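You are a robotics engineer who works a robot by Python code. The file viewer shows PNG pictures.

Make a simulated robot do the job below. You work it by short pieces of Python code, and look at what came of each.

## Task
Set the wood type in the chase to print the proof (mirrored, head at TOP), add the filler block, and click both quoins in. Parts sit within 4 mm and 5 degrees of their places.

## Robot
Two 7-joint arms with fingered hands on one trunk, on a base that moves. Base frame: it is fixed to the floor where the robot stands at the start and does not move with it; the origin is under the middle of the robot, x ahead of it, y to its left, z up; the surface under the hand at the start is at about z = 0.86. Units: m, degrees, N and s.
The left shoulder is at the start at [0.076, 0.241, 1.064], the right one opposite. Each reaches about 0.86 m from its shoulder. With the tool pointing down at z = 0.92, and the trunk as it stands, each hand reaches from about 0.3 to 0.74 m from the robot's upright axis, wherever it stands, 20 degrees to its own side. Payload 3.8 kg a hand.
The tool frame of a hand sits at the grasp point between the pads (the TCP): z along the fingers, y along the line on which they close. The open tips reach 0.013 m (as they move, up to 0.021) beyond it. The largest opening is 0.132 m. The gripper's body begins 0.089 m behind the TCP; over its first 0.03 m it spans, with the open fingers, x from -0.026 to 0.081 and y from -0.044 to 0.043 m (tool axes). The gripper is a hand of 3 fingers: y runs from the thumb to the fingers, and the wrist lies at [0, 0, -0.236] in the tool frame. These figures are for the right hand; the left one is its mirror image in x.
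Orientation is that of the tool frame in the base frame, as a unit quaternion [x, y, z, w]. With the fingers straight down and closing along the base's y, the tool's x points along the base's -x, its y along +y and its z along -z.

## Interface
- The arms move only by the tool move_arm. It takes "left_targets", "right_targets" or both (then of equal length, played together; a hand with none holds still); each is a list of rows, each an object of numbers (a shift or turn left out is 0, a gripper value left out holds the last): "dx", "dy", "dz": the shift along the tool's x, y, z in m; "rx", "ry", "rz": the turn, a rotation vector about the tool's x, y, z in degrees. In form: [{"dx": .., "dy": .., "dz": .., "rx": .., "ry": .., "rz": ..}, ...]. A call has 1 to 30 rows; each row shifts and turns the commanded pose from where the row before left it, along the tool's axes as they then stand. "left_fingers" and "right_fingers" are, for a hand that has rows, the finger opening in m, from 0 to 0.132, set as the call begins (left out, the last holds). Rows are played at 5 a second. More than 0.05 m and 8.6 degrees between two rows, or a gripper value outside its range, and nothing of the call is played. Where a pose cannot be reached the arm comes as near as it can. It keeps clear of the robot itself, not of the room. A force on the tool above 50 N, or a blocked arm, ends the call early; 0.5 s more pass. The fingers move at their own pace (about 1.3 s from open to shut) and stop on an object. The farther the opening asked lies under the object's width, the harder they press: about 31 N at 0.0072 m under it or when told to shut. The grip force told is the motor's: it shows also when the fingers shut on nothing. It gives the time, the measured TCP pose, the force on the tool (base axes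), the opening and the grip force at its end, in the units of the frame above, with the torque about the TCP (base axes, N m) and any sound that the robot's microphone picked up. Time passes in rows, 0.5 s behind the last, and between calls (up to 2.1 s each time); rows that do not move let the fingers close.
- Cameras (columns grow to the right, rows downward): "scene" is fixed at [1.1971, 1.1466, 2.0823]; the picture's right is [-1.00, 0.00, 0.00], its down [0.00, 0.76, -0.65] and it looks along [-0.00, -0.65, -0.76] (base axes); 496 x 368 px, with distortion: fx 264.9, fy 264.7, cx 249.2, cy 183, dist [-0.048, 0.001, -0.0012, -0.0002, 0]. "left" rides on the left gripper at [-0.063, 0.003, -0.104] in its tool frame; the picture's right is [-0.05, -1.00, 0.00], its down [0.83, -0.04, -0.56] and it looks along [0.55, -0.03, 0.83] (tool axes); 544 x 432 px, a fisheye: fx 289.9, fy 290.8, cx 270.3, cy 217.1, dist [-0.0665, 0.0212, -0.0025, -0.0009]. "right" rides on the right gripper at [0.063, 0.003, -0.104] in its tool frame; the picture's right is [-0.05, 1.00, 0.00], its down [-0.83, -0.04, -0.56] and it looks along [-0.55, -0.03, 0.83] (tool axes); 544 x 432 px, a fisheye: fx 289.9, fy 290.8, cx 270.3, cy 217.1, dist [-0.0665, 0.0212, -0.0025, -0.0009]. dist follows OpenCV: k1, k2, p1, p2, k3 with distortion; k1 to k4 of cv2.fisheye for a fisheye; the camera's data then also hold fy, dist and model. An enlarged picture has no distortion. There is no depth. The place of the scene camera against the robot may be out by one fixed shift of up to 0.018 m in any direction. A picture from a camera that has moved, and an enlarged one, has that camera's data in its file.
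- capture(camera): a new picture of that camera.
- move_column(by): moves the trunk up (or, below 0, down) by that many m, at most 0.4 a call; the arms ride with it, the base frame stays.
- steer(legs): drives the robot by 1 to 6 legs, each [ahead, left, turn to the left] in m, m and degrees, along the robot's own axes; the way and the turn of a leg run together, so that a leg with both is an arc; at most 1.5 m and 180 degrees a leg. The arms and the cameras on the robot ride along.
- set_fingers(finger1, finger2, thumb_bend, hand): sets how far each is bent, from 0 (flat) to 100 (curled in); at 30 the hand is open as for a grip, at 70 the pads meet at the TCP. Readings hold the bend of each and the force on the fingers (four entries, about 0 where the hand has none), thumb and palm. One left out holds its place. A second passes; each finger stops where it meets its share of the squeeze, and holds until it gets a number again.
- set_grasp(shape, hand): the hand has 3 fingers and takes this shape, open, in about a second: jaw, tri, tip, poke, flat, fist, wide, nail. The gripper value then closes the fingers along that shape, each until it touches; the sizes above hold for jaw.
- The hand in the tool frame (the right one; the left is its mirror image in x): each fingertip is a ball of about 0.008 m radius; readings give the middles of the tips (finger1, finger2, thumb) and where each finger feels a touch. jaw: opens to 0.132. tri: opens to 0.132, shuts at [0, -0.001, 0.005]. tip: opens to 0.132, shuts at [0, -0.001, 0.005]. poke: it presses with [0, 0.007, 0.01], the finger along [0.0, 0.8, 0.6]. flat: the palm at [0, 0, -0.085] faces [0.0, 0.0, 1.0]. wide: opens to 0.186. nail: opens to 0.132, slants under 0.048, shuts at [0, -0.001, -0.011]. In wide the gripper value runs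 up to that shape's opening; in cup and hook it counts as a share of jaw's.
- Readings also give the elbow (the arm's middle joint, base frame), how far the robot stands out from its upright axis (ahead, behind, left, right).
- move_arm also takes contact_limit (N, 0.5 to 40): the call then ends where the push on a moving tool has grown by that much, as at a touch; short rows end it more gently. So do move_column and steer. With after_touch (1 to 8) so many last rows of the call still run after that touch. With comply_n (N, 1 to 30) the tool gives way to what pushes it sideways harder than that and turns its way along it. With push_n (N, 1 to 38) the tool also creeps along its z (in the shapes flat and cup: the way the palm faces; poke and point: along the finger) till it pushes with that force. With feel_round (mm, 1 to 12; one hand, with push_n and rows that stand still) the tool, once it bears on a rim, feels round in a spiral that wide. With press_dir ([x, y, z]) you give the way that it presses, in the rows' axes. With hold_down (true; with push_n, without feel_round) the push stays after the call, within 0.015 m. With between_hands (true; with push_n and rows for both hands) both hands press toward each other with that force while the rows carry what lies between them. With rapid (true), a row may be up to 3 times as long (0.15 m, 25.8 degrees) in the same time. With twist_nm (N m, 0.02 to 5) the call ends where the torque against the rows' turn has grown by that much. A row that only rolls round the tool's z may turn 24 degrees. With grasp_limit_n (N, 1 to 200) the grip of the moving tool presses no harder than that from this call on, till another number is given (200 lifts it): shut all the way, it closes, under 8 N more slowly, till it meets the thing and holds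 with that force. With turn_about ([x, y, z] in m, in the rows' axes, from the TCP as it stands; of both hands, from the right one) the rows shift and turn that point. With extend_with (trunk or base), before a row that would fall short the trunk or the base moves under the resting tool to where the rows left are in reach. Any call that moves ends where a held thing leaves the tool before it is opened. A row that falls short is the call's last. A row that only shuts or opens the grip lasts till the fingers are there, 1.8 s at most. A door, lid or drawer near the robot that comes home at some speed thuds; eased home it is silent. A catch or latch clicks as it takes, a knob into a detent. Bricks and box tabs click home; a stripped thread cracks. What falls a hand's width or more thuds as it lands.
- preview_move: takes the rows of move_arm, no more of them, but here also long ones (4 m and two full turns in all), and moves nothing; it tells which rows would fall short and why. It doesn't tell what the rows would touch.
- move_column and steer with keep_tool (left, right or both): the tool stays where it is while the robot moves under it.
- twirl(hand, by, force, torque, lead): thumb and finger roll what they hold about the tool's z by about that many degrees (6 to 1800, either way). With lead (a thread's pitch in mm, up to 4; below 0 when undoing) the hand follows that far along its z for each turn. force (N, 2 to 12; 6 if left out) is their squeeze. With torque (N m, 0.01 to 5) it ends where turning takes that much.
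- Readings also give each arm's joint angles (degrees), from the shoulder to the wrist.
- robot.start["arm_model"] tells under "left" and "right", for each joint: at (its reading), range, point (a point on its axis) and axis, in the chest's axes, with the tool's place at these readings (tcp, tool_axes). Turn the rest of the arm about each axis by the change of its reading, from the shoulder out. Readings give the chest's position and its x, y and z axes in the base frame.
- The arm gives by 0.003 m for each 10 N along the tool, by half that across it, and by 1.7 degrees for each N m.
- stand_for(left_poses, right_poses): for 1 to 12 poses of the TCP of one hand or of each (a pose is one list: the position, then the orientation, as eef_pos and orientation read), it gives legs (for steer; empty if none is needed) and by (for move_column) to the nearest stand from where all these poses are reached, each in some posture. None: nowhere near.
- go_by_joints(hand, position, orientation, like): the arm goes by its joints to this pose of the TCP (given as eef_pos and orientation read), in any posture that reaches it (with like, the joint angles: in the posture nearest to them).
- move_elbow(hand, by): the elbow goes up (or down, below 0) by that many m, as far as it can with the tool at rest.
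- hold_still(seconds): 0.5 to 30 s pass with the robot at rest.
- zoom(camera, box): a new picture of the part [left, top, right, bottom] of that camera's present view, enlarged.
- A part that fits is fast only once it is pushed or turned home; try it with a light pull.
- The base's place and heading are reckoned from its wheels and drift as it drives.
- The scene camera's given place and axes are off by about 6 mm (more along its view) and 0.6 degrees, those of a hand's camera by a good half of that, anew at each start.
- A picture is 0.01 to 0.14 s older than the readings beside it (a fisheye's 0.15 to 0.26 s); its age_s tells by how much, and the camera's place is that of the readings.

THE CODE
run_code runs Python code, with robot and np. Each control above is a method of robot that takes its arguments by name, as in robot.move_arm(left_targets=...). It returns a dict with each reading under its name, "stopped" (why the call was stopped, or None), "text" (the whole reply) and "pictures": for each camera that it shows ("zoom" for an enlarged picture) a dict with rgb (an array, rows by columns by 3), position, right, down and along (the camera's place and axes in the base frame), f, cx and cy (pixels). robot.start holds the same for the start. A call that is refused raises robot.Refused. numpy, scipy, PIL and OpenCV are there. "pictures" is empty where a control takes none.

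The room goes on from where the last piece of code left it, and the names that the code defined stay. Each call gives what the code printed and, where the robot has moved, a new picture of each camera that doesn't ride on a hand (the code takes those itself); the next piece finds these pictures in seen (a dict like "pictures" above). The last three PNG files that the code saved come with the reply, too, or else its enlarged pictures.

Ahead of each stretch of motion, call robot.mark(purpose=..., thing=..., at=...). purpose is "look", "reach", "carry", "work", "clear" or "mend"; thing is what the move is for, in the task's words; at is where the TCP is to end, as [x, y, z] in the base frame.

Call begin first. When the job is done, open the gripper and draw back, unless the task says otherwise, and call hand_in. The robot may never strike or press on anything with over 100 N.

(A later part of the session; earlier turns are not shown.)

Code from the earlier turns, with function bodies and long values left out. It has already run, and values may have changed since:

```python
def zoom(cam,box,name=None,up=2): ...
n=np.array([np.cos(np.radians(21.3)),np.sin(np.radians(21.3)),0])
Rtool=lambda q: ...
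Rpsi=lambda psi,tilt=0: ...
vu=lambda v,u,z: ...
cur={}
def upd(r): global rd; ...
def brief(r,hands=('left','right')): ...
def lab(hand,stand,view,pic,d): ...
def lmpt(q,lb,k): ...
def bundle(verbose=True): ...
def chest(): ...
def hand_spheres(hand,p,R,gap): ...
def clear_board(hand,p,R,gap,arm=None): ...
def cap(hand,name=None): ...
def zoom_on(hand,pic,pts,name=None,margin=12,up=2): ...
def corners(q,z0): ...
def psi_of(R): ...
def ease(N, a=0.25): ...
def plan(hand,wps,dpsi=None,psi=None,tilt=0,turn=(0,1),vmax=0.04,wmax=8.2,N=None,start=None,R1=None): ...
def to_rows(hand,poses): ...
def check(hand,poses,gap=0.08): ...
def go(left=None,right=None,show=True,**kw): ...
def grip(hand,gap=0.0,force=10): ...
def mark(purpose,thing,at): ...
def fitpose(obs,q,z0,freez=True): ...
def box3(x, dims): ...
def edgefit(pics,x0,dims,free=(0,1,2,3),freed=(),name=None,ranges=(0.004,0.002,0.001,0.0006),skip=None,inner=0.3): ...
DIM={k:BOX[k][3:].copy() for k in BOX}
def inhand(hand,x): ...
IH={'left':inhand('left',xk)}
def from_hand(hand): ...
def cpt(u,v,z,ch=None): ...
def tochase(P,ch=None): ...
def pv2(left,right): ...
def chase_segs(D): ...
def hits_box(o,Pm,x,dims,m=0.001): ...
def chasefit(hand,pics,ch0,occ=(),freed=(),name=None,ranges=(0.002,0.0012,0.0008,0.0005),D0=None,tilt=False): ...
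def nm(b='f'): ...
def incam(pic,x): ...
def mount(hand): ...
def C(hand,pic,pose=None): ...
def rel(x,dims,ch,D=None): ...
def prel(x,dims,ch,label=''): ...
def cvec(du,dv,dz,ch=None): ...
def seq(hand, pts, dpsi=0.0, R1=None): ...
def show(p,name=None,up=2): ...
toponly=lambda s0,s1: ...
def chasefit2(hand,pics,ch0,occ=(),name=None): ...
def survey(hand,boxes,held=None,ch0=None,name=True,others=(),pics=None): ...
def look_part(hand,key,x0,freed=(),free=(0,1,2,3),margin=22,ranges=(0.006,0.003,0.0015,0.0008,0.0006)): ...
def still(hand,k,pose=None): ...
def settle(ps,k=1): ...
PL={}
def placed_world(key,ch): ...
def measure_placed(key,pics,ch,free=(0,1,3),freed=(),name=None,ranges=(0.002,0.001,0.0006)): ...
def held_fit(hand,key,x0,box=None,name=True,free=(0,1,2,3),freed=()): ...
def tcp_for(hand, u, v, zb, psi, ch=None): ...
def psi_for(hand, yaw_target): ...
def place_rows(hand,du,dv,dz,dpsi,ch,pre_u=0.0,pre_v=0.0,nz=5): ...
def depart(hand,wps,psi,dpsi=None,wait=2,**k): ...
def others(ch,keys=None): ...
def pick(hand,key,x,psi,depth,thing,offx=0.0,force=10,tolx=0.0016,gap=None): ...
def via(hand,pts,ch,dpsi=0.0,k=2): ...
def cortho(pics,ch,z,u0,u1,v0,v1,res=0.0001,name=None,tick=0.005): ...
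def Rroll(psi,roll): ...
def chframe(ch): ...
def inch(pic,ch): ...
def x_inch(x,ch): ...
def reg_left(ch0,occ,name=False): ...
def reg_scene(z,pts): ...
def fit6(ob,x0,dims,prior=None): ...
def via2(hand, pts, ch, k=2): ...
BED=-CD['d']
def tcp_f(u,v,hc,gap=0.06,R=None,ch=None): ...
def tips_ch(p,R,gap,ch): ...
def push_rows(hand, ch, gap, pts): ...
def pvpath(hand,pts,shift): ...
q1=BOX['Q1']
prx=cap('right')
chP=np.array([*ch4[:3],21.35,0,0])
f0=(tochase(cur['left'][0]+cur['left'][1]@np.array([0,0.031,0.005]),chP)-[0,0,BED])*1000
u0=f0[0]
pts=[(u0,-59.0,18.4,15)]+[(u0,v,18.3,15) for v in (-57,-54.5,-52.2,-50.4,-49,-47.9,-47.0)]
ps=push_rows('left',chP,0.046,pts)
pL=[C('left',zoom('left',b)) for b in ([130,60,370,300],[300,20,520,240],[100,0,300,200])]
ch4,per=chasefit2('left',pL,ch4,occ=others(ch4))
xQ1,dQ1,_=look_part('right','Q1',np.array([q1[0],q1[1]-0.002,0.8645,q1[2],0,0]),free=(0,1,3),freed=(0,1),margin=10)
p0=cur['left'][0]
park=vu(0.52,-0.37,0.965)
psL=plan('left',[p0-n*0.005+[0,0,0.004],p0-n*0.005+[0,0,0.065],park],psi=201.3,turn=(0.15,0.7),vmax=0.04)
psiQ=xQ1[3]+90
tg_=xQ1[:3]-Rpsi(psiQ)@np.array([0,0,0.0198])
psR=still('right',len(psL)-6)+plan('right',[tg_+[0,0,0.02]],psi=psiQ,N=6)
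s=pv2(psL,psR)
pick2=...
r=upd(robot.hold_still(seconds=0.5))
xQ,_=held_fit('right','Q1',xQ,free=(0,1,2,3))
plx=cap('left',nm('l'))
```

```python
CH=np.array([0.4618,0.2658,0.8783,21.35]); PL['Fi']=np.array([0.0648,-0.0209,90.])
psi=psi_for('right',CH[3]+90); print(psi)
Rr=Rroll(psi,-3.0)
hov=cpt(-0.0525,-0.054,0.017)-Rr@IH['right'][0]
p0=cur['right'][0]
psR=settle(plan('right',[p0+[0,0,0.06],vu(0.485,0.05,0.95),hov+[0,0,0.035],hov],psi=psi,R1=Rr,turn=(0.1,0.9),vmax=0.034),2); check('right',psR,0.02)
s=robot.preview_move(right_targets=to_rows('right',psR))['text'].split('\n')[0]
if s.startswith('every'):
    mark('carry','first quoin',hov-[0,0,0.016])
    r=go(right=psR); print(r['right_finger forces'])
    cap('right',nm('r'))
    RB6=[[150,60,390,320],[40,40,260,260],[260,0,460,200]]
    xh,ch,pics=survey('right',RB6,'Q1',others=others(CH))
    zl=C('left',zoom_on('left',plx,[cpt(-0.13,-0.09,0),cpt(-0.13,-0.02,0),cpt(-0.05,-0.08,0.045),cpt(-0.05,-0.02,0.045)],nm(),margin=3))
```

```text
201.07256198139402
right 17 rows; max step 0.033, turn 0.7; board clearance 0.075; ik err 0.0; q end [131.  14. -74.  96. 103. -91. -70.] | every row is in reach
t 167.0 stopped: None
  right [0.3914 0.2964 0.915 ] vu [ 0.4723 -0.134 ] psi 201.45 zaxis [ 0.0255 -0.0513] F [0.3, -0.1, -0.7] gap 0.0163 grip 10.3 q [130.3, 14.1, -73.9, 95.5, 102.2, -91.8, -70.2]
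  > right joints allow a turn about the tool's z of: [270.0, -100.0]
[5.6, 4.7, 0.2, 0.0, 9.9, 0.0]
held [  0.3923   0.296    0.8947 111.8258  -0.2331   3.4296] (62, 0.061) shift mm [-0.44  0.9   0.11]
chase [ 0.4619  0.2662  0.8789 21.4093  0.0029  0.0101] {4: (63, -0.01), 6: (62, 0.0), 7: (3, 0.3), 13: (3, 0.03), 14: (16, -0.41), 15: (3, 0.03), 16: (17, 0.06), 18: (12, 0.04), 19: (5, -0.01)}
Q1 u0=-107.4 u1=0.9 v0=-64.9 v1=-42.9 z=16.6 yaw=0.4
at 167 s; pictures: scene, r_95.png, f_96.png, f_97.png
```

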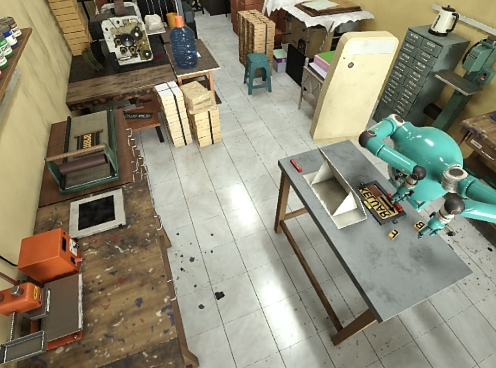

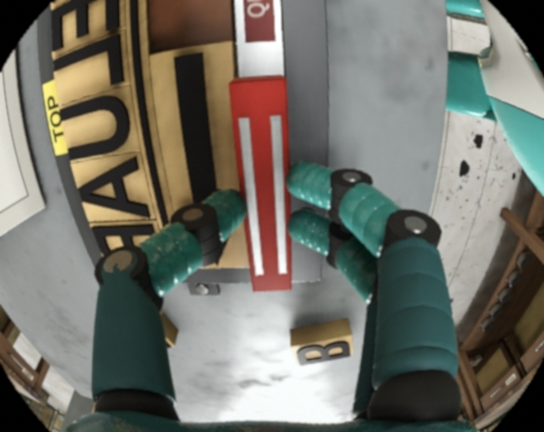

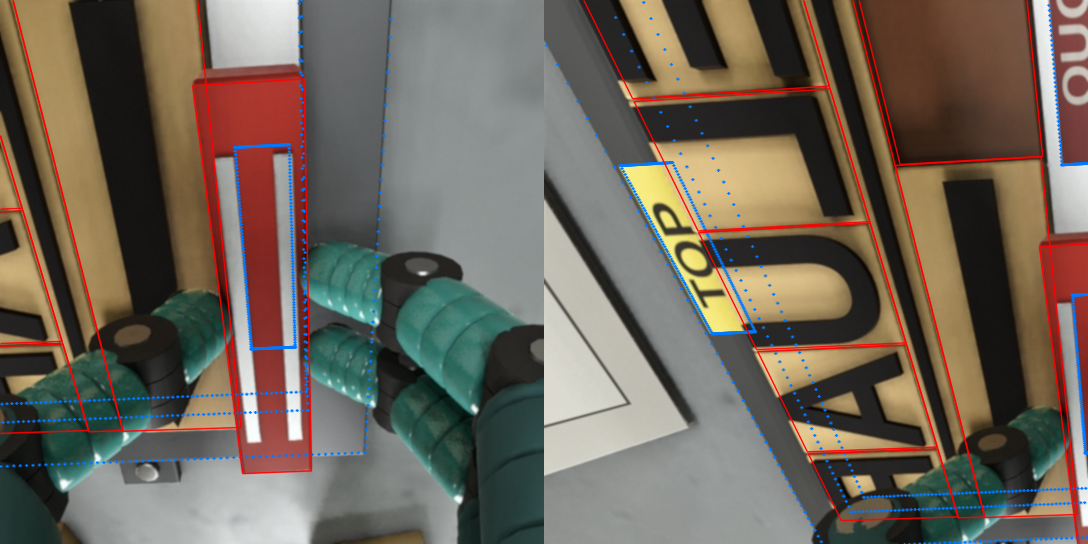

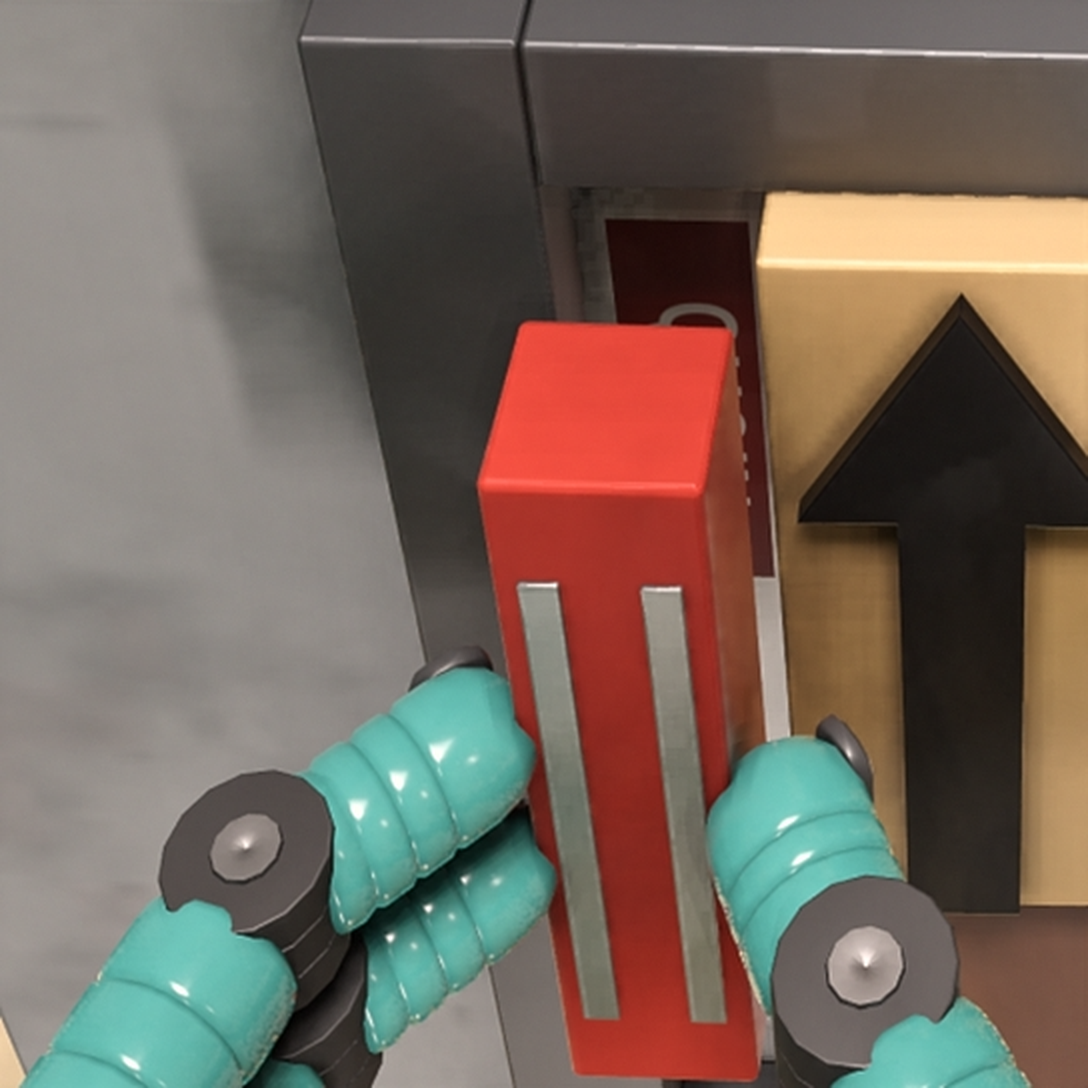

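```python
def reg_left2(ch0,occ,name=False):
    zs=[C('left',zoom_on('left',plx,[cpt(*a) for a in pts],None,margin=3)) for pts in ([(-0.135,-0.09,0),(-0.135,-0.01,0),(-0.02,-0.08,0.04),(-0.02,-0.01,0.04)],[(-0.135,0.0,0),(-0.135,0.09,0),(0.03,0.09,0),(0.03,0,0.02)],[(-0.02,0.09,0),(-0.02,-0.09,0),(0.135,0.09,0),(0.135,-0.09,0)])]
    ch,per=chasefit2('left',zs,ch0,occ=occ,name=nm() if name else None); print('left chase',ch,per); return ch,zs
chL,pL=reg_left2(CH,others(CH)+[(xh,DIM['Q1'])],True)
def joint(key,pics,ch,pL,chL,x0,name=True):
    x,d,e=edgefit([inch(pics[0],ch),inch(pL[0],chL)],x0,DIM[key],free=(0,1,2,3,4,5),ranges=(0.002,0.0012,0.0007,0.0005),name=None)
    cf,_=box3(x,DIM[key]); print(key,x,e); 
    for nme,s in (('left',1),('right',-1)): print(' ',nme,'end bottom far/near',np.round(cf((s,-1,0))*1000,1),np.round(cf((s,1,0))*1000,1))
    if name: edgefit([inch(pL[0],chL)],x,DIM[key],free=(0,),ranges=(0.0003,),name=nm())
    return x
xq=joint('Q1',pics,ch,pL,chL,x_inch(from_hand('right'),ch))
cl=inch(pL[0],chL); 
```

```text
left chase [ 0.4627  0.2683  0.8771 21.4268  0.0009  0.0057] {3: (78, 0.04), 4: (98, -0.0), 5: (8, 0.01), 6: (142, 0.01), 8: (13, 0.26), 9: (2, 0.02), 13: (8, 0.14), 14: (32, -0.06), 15: (8, -0.11), 20: (12, -0.04), 23: (8, -0.15)}
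Q1 [  -0.0526   -0.0534    0.0167 -179.4736   -0.7063    2.6352] (181, 0.059)
  left end bottom far/near [-106.8  -43.3   14.4] [-106.6  -64.5   14.1]
  right end bottom far/near [  1.4 -42.3  19.4] [  1.6 -63.5  19.1]
at 167 s; pictures: f_98.png, f_99.png
```

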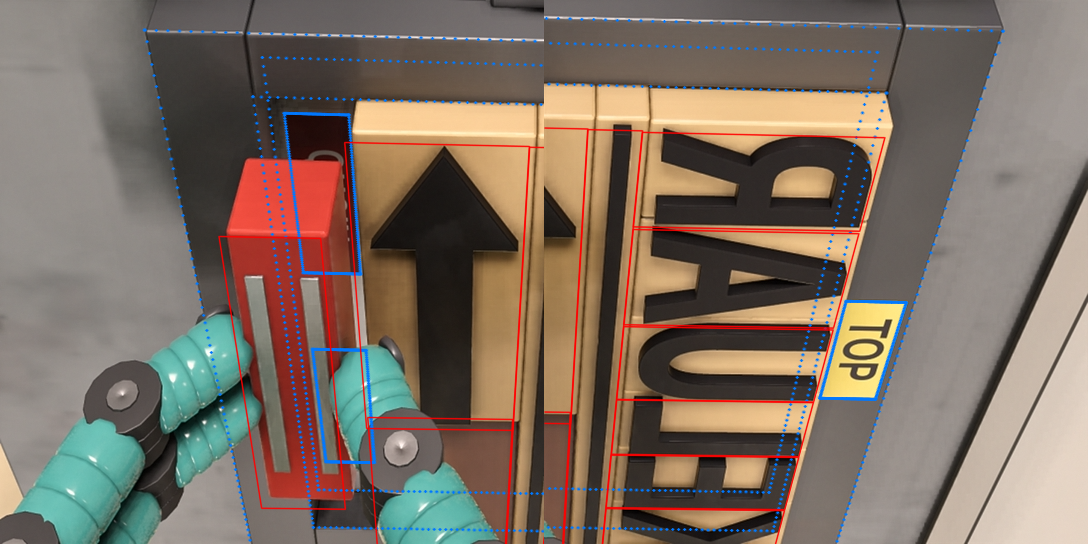

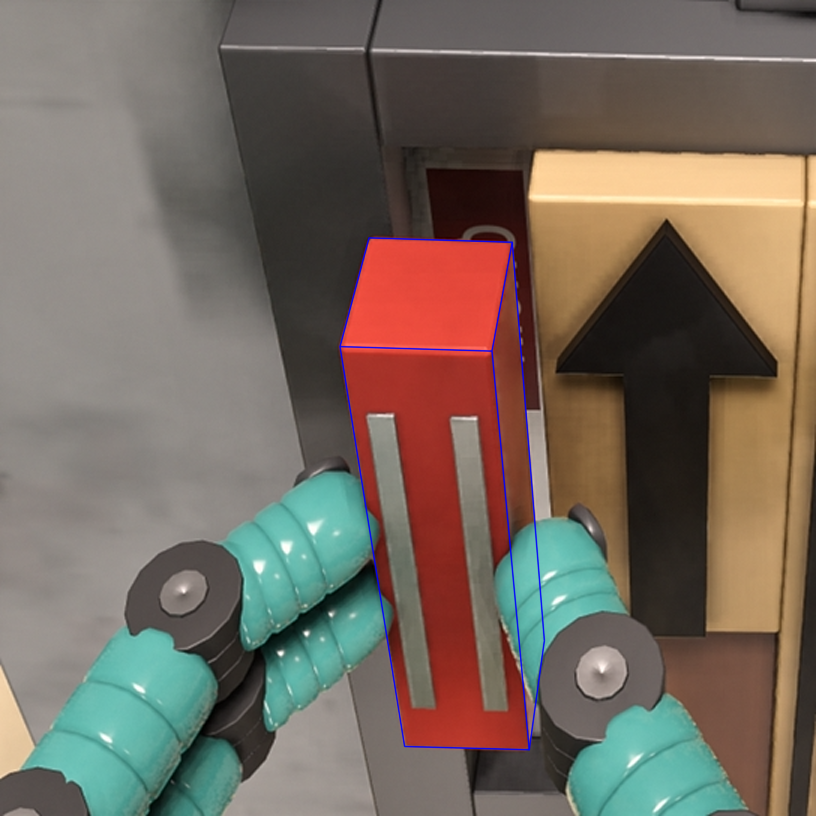

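```python
ps=via2('right',[(0,-0.4,-2,-0.3,0,-0.25),(0,-0.7,-6,-0.7,0,-0.5),(0,-0.7,-9.5,-1,0,-0.5),(-0.2,-0.2,-11.8,-1,0,-0.5),(-0.6,0.2,-13.3,-1,0,-0.5),(-1.2,0.2,-14.6,-1,0,-0.5),(-1.9,0.2,-15.2,-1,0,-0.5),(-2.5,0.2,-15.2,-1,0,-0.5)],ch)
r=go(right=ps,contact_limit=2.5); print(r['right_finger forces'],r.get('right_touch'))
xh,ch,pics=survey('right',RB6,'Q1',ch0=ch,others=others(ch),name=False)
zl=C('left',zoom_on('left',plx,[cpt(-0.13,-0.09,0),cpt(-0.13,-0.02,0),cpt(-0.05,-0.08,0.035),cpt(-0.05,-0.02,0.035)],nm(),margin=3))
zoom('right',[200,20,330,150],nm());
```

```text
t 169.2 stopped: None
  right [0.3907 0.2991 0.8977] vu [ 0.4727 -0.1367] psi 201.03 zaxis [ 0.0208 -0.0579] F [-0.5, -0.2, 0.5] gap 0.0163 grip 10.0 q [129.1, 13.0, -75.2, 95.0, 100.9, -91.0, -69.8]
  > right joints allow a turn about the tool's z of: [270.0, -100.0]
[5.6, 4.6, 0.0, 0.0, 10.0, 0.0] [[0.0113, 0.0111, 0.0064], [-0.0118, 0.0113, 0.0046], [0.0007, -0.0105, 0.0042]]
held [  0.3916   0.2987   0.8775 111.3252   0.1346   3.6861] (62, 0.075) shift mm [-0.38  0.99  0.01]
chase [ 0.4617  0.2672  0.8774 21.5228  0.0002  0.0084] {4: (57, -0.01), 6: (49, 0.01), 7: (17, 0.01), 13: (1, 0.03), 14: (16, -0.43), 15: (1, 0.08), 16: (14, 0.08), 18: (10, 0.05), 19: (6, -0.02)}
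Q1 u0=-109.2 u1=-1.0 v0=-64.5 v1=-42.9 z=0.6 yaw=-0.2
at 169 s; pictures: scene, f_100.png, f_101.png
```

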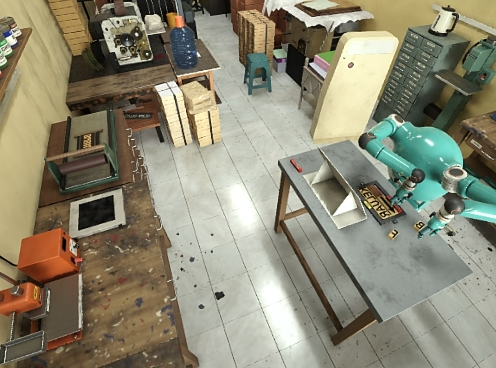

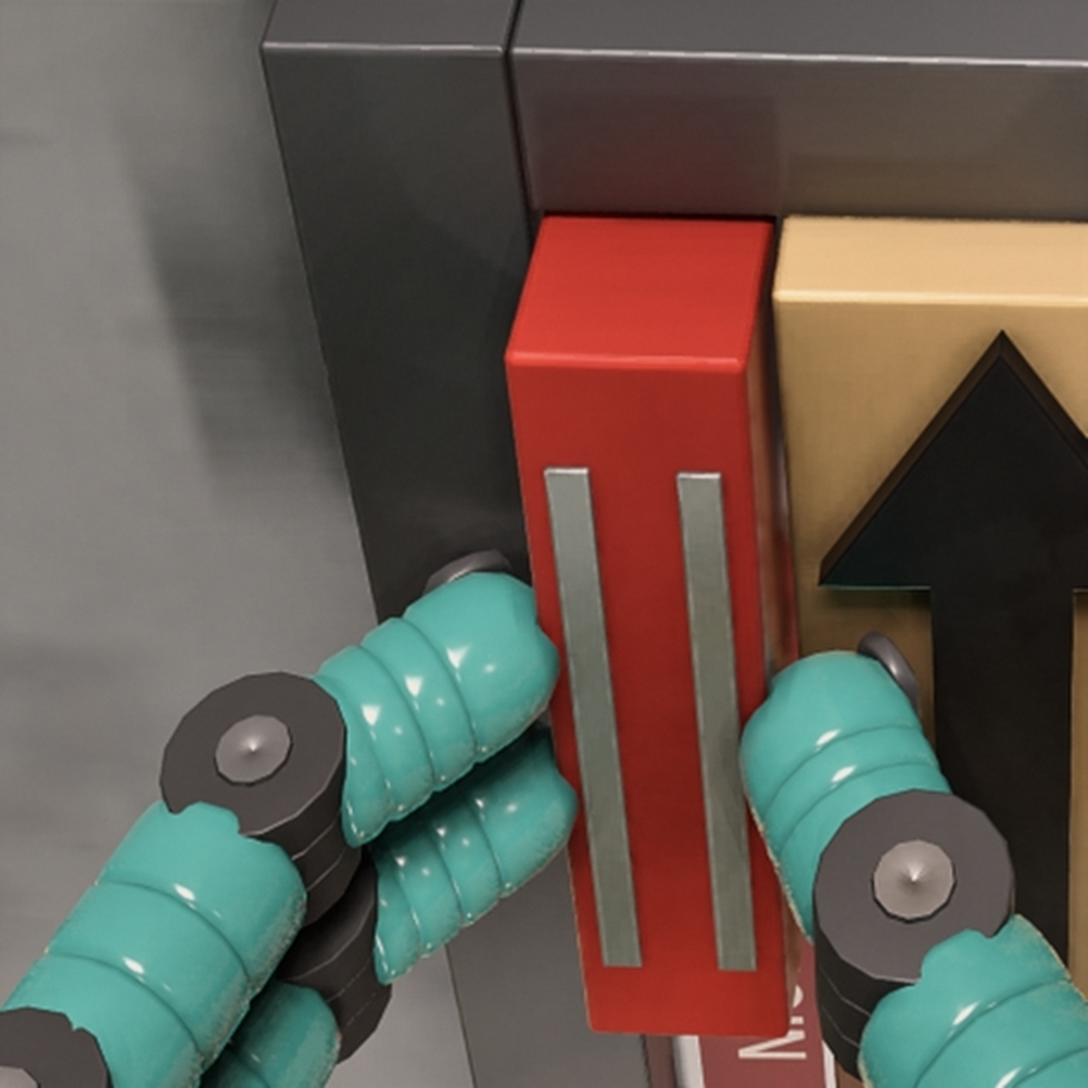

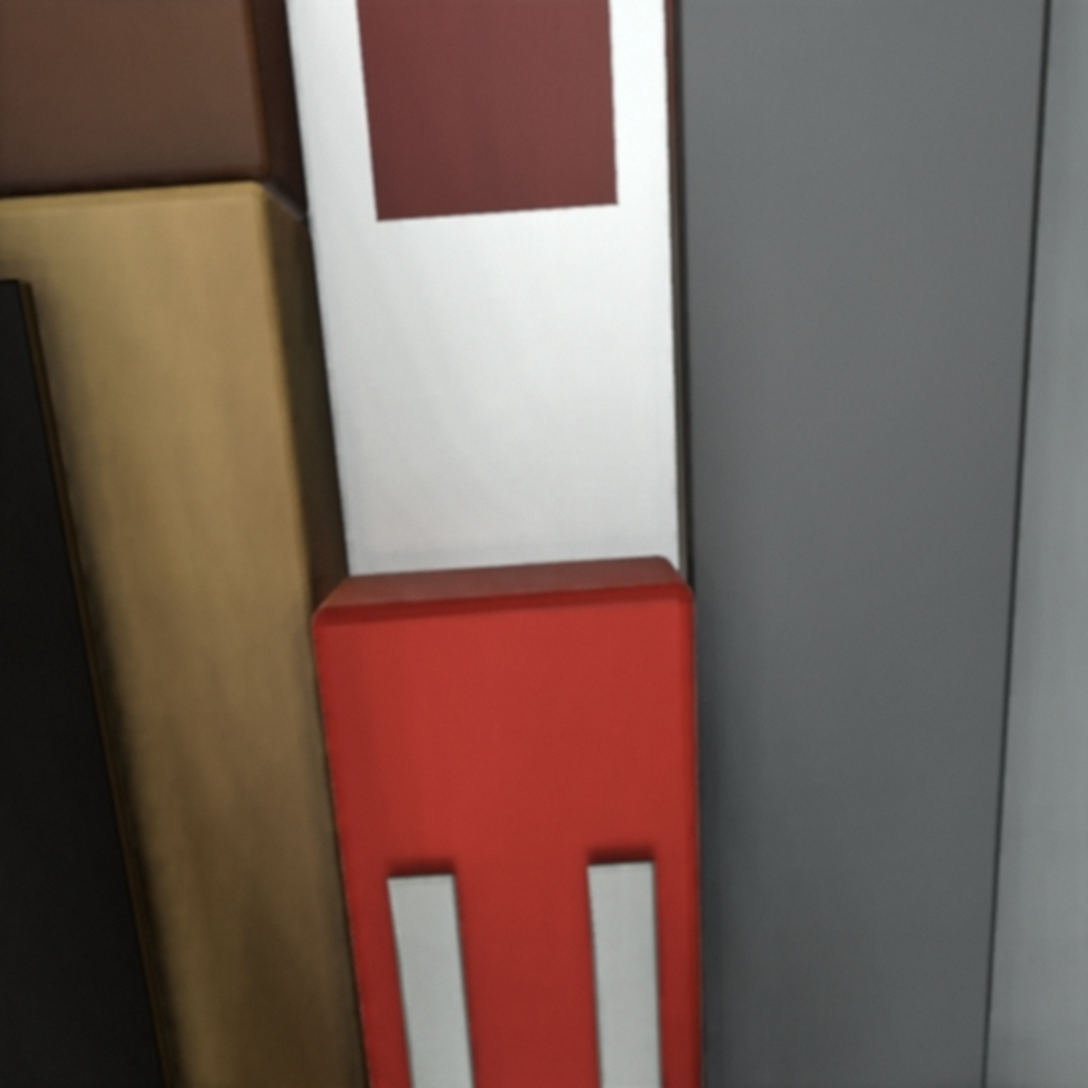

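```python
import inspect
p0,R0=cur['right']
mark('carry','first quoin into the left slot of the chase',p0)
r=go(right=still('right',4),right_fingers=0.0245)
print(r['text'][-600:])
pr=cap('right',nm())
zoom('scene',[358,178,418,223],nm())
```

```text
t 170.8 stopped: None
  right [0.3907 0.299  0.8977] vu [ 0.4726 -0.1367] psi 200.45 zaxis [ 0.0225 -0.0692] F [0.7, -0.5, -0.3] gap 0.0237 grip 0.1 q [129.1, 12.7, -75.3, 94.4, 101.3, -91.4, -69.6]
  > right joints allow a turn about the tool's z of: [270.0, -100.0]
bend: [62.0, 63.0, 63.0]
right_finger forces: [0.0, 0.1, 0.0, 0.0, 0.0, 0.1]
right_fingertips: [[0.0121, 0.0218, 0.0048], [-0.0119, 0.02, 0.005], [-0.0001, -0.0211, 0.0041]]
right_joint angles: [129.1, 12.7, -75.3, 94.4, 101.3, -91.4, -69.6]
right_elbow: [0.559, 0.0687, 1.142]
right joints allow a turn about the tool's z of: [270.0, -100.0]
trunk travel left (down, up): [-0.377, 0.105]
robot x, y, heading: [0.1542, 0.0423, 21.6]
stands out: [0.453, 0.28, 0.618, 0.311]
chest position: [0.1929, 0.0562, 1.0759]
chest axes: [[0.832, 0.327, -0.4482], [-0.3658, 0.9307, 0.0], [0.4171, 0.1639, 0.894]]
at 171 s; pictures: scene, f_102.png, f_103.png
```

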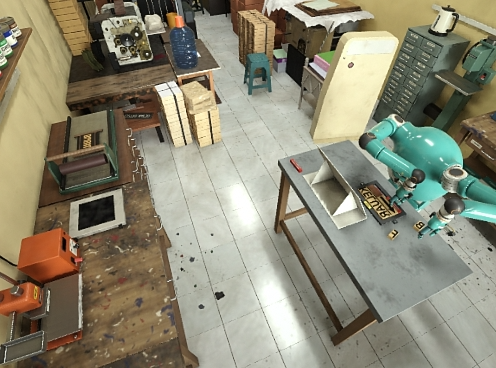

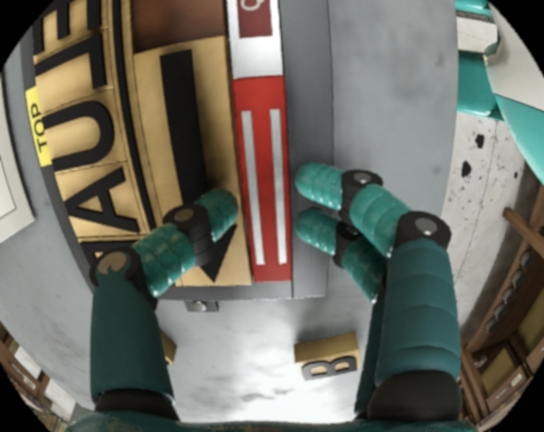

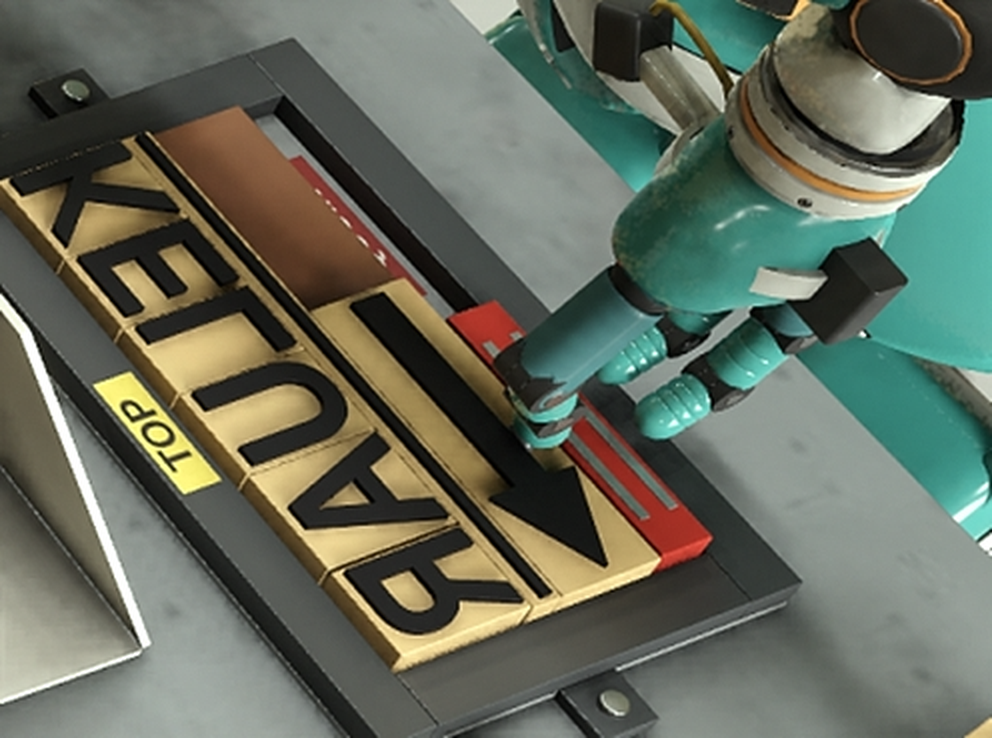

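```python
_,ch,pics=survey('right',RB6,None,ch0=ch,others=others(ch)+[(np.r_[cpt(-0.055,-0.0536,BED,ch),ch[3]+90,0,0],DIM['Q1'])],name=False)
PL['Q1']=np.array([-0.055,-0.0536,90.0])
plx=cap('left',None)
chL,pL=reg_left2(CH,others(CH))
x0=x_inch(placed_world('Q1',ch),ch); print(x0)
xq=joint('Q1',pics,ch,pL,chL,x0)
zoom('right',[190,50,350,310],nm())
```

```text
chase [ 0.4618  0.2671  0.8775 21.4547  0.0034  0.0093] {4: (57, -0.01), 6: (50, 0.01), 7: (20, 0.01), 13: (2, 0.05), 14: (16, -0.42), 15: (2, 0.06), 16: (14, 0.06), 18: (10, 0.06), 19: (6, -0.02)}
left chase [ 0.4626  0.2685  0.8772 21.4122 -0.0003  0.0052] {3: (90, 0.03), 4: (104, -0.02), 5: (5, 0.12), 6: (140, -0.0), 8: (36, 0.06), 9: (8, 0.03), 13: (8, 0.1), 14: (32, -0.06), 15: (8, -0.1), 16: (26, -0.06), 17: (8, 0.05)}
[ -0.055   -0.0537  -0.0113 179.9991   0.5347  -0.1971]
Q1 [ -0.0544  -0.0543  -0.0096 179.6413   0.6395  -0.3847] (159, 0.056)
  left end bottom far/near [-108.5  -43.3   -9.3] [-108.6  -64.5   -9.1]
  right end bottom far/near [ -0.2 -44.  -10.1] [ -0.3 -65.2  -9.8]
at 171 s; pictures: f_104.png, f_105.png
```

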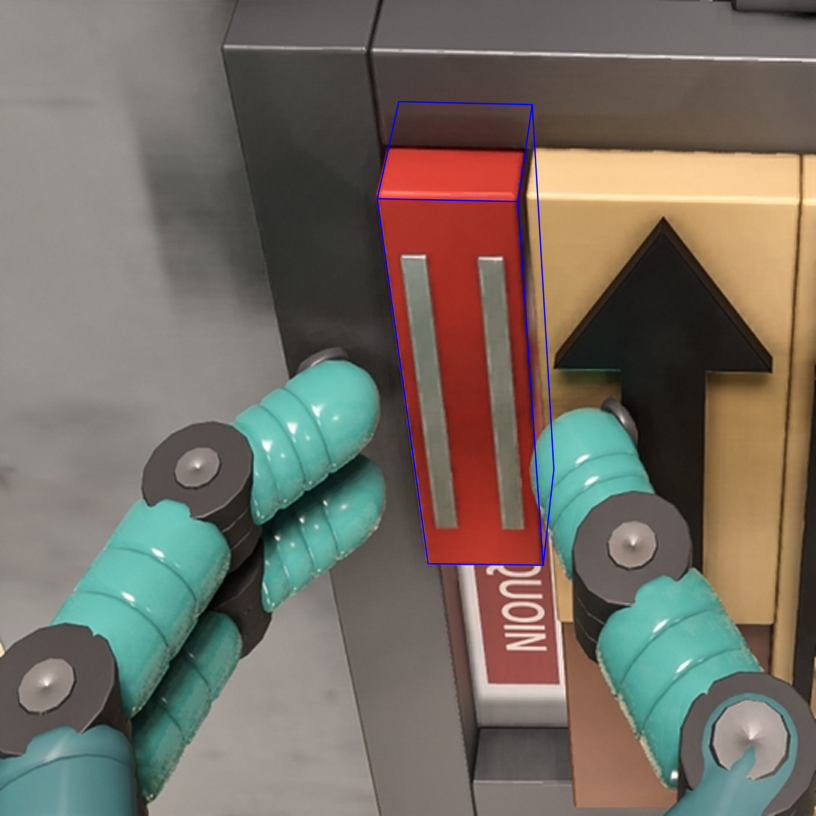

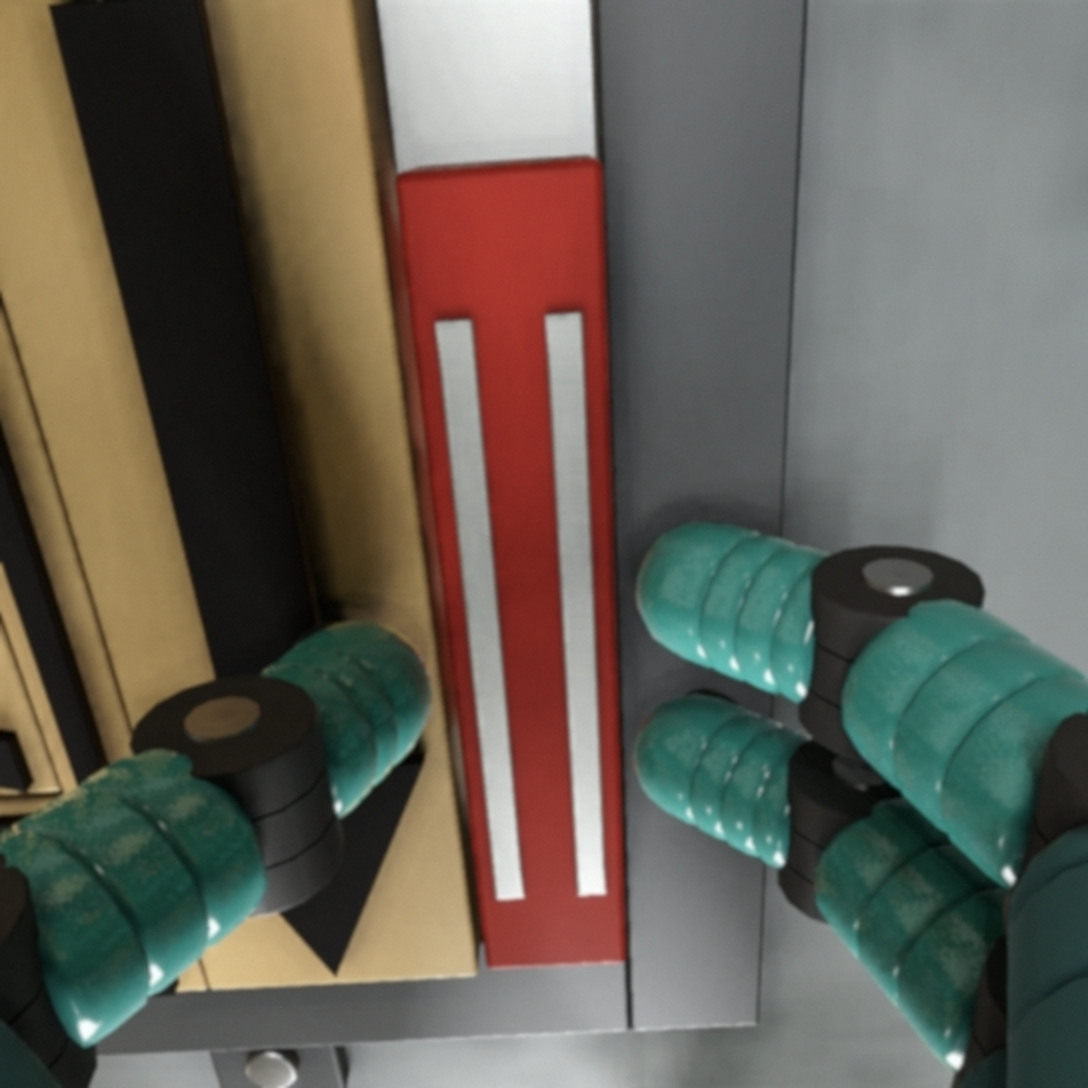

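```python
xa=joint('Ar',pics,ch,pL,chL,x_inch(placed_world('Ar',ch),ch),name=False)
print(DIM['Ar'],DIM['Q1'])
x0=np.array([-0.055,-0.0543,-0.0113,180,0,0])
xq2=joint('Q1',pics,ch,pL,chL,x0,name=False)
print(tips_ch(*cur['right'],0.0237,ch))
```

```text
Ar [ -0.0445  -0.0215  -0.0102 179.8801   0.3001   0.6134] (165, 0.117)
  left end bottom far/near [-109.3   -0.6  -11. ] [-109.4  -42.2  -10.8]
  right end bottom far/near [20.4 -0.9 -9.6] [ 20.3 -42.5  -9.4]
[0.1297 0.0416 0.0198] [0.1083 0.0212 0.0181]
Q1 [ -0.0544  -0.0543  -0.0096 179.641    0.6382  -0.3865] (159, 0.056)
  left end bottom far/near [-108.5  -43.3   -9.3] [-108.6  -64.5   -9.1]
  right end bottom far/near [ -0.2 -44.  -10.1] [ -0.3 -65.2  -9.8]
[array([-55.7, -74.4,  18.6]), array([-55.1, -34.7,  19.5])]
at 171 s; pictures: none, as the robot has not moved
```

```python
def thumb_rows(hand,ch,gap,pts,psi=None):
    psi=psi_of(cur[hand][1]) if psi is None else psi; out=[]
    for u,v,hb,roll in pts:   # u,v of the thumb ball, its underside over the bed (mm), roll of the hand
        R=Rroll(psi,roll); out.append((cpt(u/1000,v/1000,BED+hb/1000+0.008,ch)-R@np.array([0,-gap/2-0.008,0.004]),R))
    return out
gp=0.0255
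ps=thumb_rows('right',ch,gp,[(-55,-36,22,-3),(-54.8,-42,23.5,-2),(-54.6,-50,23.5,-0.8),(-54.4,-54,22,0),(-54.4,-54.5,20,0),(-54.4,-54.5,18,0),(-54.4,-54.5,16,0),(-54.4,-54.5,14,0),(-54.4,-54.5,12.7,0)])
ps=settle(ps,2)
check('right',ps,0.025)
print([np.round(tips_ch(p,R,gp,ch),1).tolist() for p,R in ps[::2]])
mark('work','press the first quoin home till it clicks',ps[-1][0])
r=go(right=ps,contact_limit=28)
print(r['text'][r['text'].find('right_eef_pos'):])
print(tips_ch(np.array(r['right_eef_pos']),Rtool(r['right_orientation']),gp,ch))
```

```text
right 11 rows; max step 0.008, turn 1.2; board clearance 0.152; ik err 0.0; q end [128.  14. -75. 101.  98. -87. -64.] | every row is in reach
[[[-55.7, -77.5, 21.0], [-55.0, -36.0, 22.0]], [[-55.3, -91.5, 22.5], [-54.6, -50.0, 23.5]], [[-55.1, -96.0, 19.0], [-54.4, -54.5, 20.0]], [[-55.1, -96.0, 15.0], [-54.4, -54.5, 16.0]], [[-55.1, -96.0, 11.7], [-54.4, -54.5, 12.7]], [[-55.1, -96.0, 11.7], [-54.4, -54.5, 12.7]]]
t 173.3 stopped: None
  right [0.3716 0.2913 0.8965] vu [ 0.452  -0.1364] psi 200.77 zaxis [0.0112 0.0092] F [0.4, 1.2, 8.8] gap 0.0258 grip 0.2 q [129.3, 14.5, -74.8, 101.8, 99.0, -87.2, -64.2]
  > right joints allow a turn about the tool's z of: [260.0, -100.0]
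  > heard: snap
right_eef_pos: [0.3716, 0.2913, 0.8965]
right_orientation: [0.823, -0.568, 0.002, -0.007]
right_contact_force: [0.4, 1.2, 8.8]
right_mean force: [0.25, 0.61, 9.01]
right_ft_torque: [0.06, -0.17, 0.03]
right_finger_gap: 0.0258
right_finger_force: 0.2
right_shape: jaw
right_bend: [62.0, 63.0, 62.0]
right_finger forces: [0.0, 0.1, 0.0, 0.1, 9.1, 0.0]
right_fingertips: [[0.0121, 0.0218, 0.0048], [-0.0119, 0.02, 0.005], [-0.0002, -0.0206, 0.0034]]
right_touch: [-, -, [0.0022, -0.0233, 0.0137]]
right_joint angles: [129.3, 14.5, -74.8, 101.8, 99.0, -87.2, -64.2]
right_elbow: [0.5631, 0.0639, 1.1433]
right joints allow a turn about the tool's z of: [260.0, -100.0]
trunk travel left (down, up): [-0.377, 0.105]
robot x, y, heading: [0.1542, 0.0423, 21.6]
stands out: [0.459, 0.28, 0.618, 0.309]
chest position: [0.1944, 0.0563, 1.073]
chest axes: [[0.8304, 0.3265, -0.4515], [-0.3659, 0.9307, 0.0001], [0.4202, 0.1651, 0.8923]]
heard: snap
[array([-55.8, -95.8,  17. ]), array([-55.3, -54.3,  18.6])]
at 173 s; pictures: scene
```

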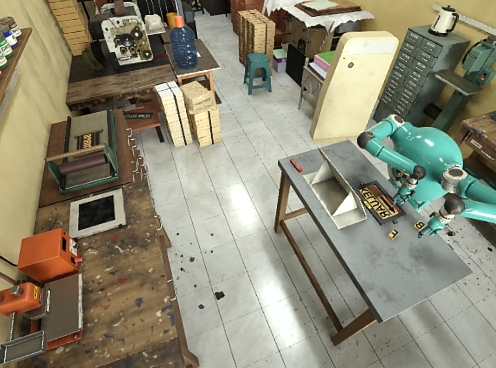

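```python
plx=cap('left',None)
chL,pL=reg_left2(CH,others(CH))
_,ch1,pics=survey('right',RB6,None,ch0=ch,others=others(ch),name=False)
xq3=joint('Q1',pics,ch1,pL,chL,xq2)
zoom('scene',[358,178,418,223],nm())
```

```text
left chase [ 0.4627  0.2682  0.8771 21.3983  0.0011  0.0016] {3: (90, 0.05), 4: (161, -0.01), 5: (5, 0.18), 6: (140, 0.01), 8: (2, 0.25), 13: (8, 0.06), 14: (32, -0.06), 15: (8, -0.05)}
chase [ 0.4619  0.2665  0.8788 21.3757  0.0026  0.0051] {0: (34, 0.22), 4: (51, -0.01), 6: (40, 0.0), 7: (15, 0.0), 14: (5, -0.37), 15: (1, 0.77), 16: (8, -0.03), 18: (8, 0.2), 19: (5, -0.02)}
Q1 [ -0.0549  -0.054   -0.0108 179.8143   0.0374  -0.178 ] (124, 0.065)
  left end bottom far/near [-109.   -43.2  -10.7] [-109.   -64.4  -10.6]
  right end bottom far/near [ -0.7 -43.6 -11. ] [ -0.7 -64.8 -11. ]
at 173 s; pictures: f_106.png, f_107.png
```

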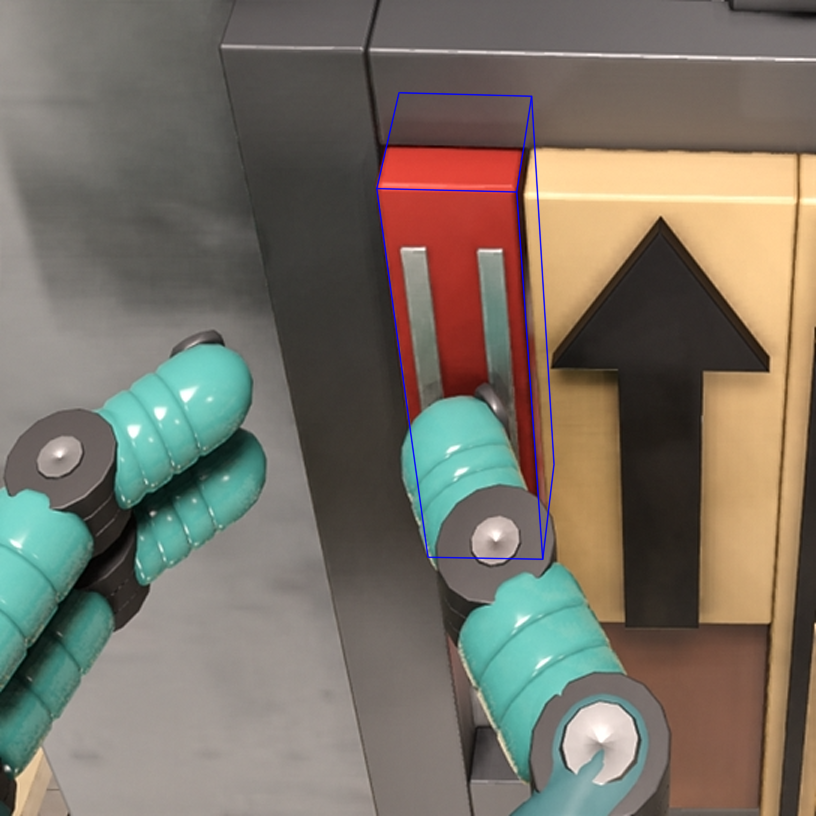

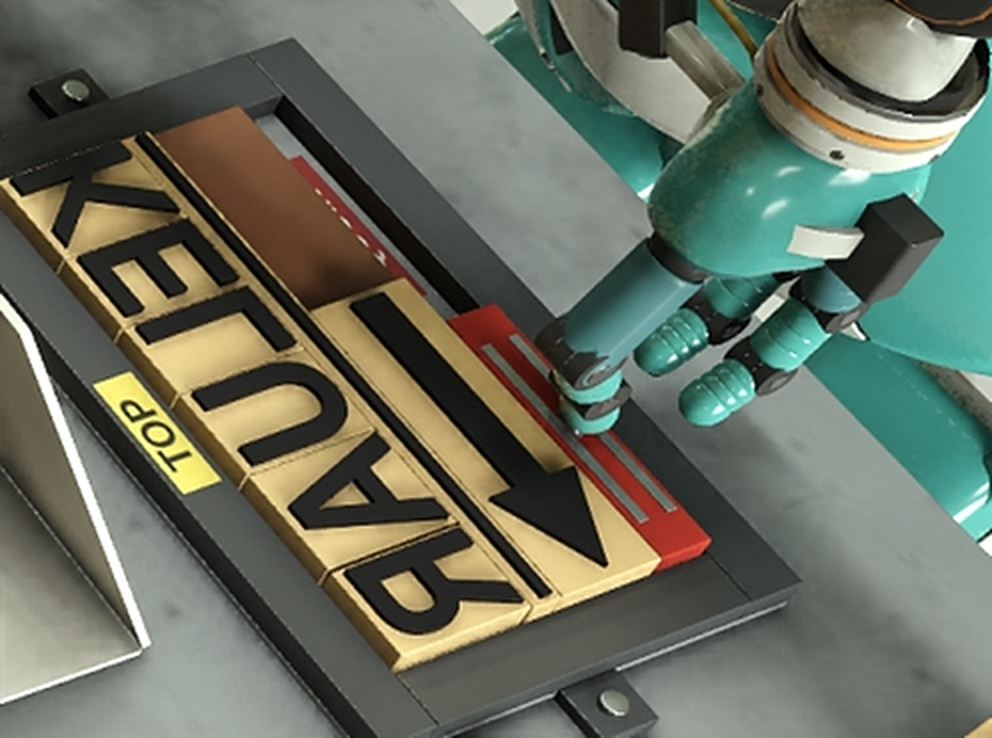

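```python
PL['Q1']=np.array([-0.0549,-0.054,90.0])
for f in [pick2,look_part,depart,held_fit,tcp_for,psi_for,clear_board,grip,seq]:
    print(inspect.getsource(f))
zoom('scene',[278,150,318,180],nm())
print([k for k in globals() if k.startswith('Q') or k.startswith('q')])
print(IH)
```

```text
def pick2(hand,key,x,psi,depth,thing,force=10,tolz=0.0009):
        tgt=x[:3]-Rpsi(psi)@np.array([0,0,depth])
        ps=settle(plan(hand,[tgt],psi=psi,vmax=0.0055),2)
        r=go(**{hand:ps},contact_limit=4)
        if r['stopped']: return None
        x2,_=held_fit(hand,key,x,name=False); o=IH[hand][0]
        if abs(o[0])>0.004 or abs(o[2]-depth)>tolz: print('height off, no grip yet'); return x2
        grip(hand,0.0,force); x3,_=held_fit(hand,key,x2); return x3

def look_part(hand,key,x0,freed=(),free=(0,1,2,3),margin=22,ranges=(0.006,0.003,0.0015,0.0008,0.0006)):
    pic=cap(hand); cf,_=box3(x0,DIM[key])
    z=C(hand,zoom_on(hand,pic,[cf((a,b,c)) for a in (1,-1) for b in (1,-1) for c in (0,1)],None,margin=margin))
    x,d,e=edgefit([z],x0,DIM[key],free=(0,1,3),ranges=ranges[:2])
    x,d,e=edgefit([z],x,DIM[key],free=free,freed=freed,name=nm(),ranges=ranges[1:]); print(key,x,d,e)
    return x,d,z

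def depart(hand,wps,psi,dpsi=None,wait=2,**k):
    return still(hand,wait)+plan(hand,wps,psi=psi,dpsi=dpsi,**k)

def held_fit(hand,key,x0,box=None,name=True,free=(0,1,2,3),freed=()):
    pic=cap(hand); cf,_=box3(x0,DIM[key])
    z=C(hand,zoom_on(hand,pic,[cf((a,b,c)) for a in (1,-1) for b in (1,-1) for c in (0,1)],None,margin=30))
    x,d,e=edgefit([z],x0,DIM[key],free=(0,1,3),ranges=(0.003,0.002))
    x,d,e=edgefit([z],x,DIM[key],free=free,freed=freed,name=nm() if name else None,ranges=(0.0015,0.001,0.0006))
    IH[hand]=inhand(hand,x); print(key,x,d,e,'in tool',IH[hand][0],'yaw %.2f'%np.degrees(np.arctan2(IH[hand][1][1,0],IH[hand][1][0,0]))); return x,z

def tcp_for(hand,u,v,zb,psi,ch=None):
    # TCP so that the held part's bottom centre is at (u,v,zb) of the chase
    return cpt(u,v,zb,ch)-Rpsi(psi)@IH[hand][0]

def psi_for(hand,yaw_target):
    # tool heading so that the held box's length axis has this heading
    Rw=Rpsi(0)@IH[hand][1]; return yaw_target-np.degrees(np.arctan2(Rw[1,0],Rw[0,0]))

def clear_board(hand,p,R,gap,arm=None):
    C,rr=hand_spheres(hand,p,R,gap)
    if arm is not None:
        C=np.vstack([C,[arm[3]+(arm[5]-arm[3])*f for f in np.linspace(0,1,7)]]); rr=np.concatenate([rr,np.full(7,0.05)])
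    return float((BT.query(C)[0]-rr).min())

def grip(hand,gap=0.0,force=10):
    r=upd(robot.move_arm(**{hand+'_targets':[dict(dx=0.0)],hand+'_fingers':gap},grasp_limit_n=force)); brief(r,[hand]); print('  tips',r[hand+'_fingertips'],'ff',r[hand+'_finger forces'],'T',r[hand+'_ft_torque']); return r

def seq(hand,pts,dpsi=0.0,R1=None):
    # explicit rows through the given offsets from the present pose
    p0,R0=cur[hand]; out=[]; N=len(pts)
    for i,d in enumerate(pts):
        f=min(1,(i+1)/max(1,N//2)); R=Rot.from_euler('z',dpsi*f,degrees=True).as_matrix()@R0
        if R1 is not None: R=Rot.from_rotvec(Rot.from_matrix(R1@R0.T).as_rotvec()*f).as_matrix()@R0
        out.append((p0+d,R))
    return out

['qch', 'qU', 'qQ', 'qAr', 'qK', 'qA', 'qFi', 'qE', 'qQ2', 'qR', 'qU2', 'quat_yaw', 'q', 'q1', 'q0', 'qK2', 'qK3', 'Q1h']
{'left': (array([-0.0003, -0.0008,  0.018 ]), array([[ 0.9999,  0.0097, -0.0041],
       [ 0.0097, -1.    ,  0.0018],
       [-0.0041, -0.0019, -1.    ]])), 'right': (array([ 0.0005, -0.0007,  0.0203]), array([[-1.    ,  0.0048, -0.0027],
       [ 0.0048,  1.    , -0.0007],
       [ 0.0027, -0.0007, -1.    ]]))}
at 173 s; pictures: f_108.png
```

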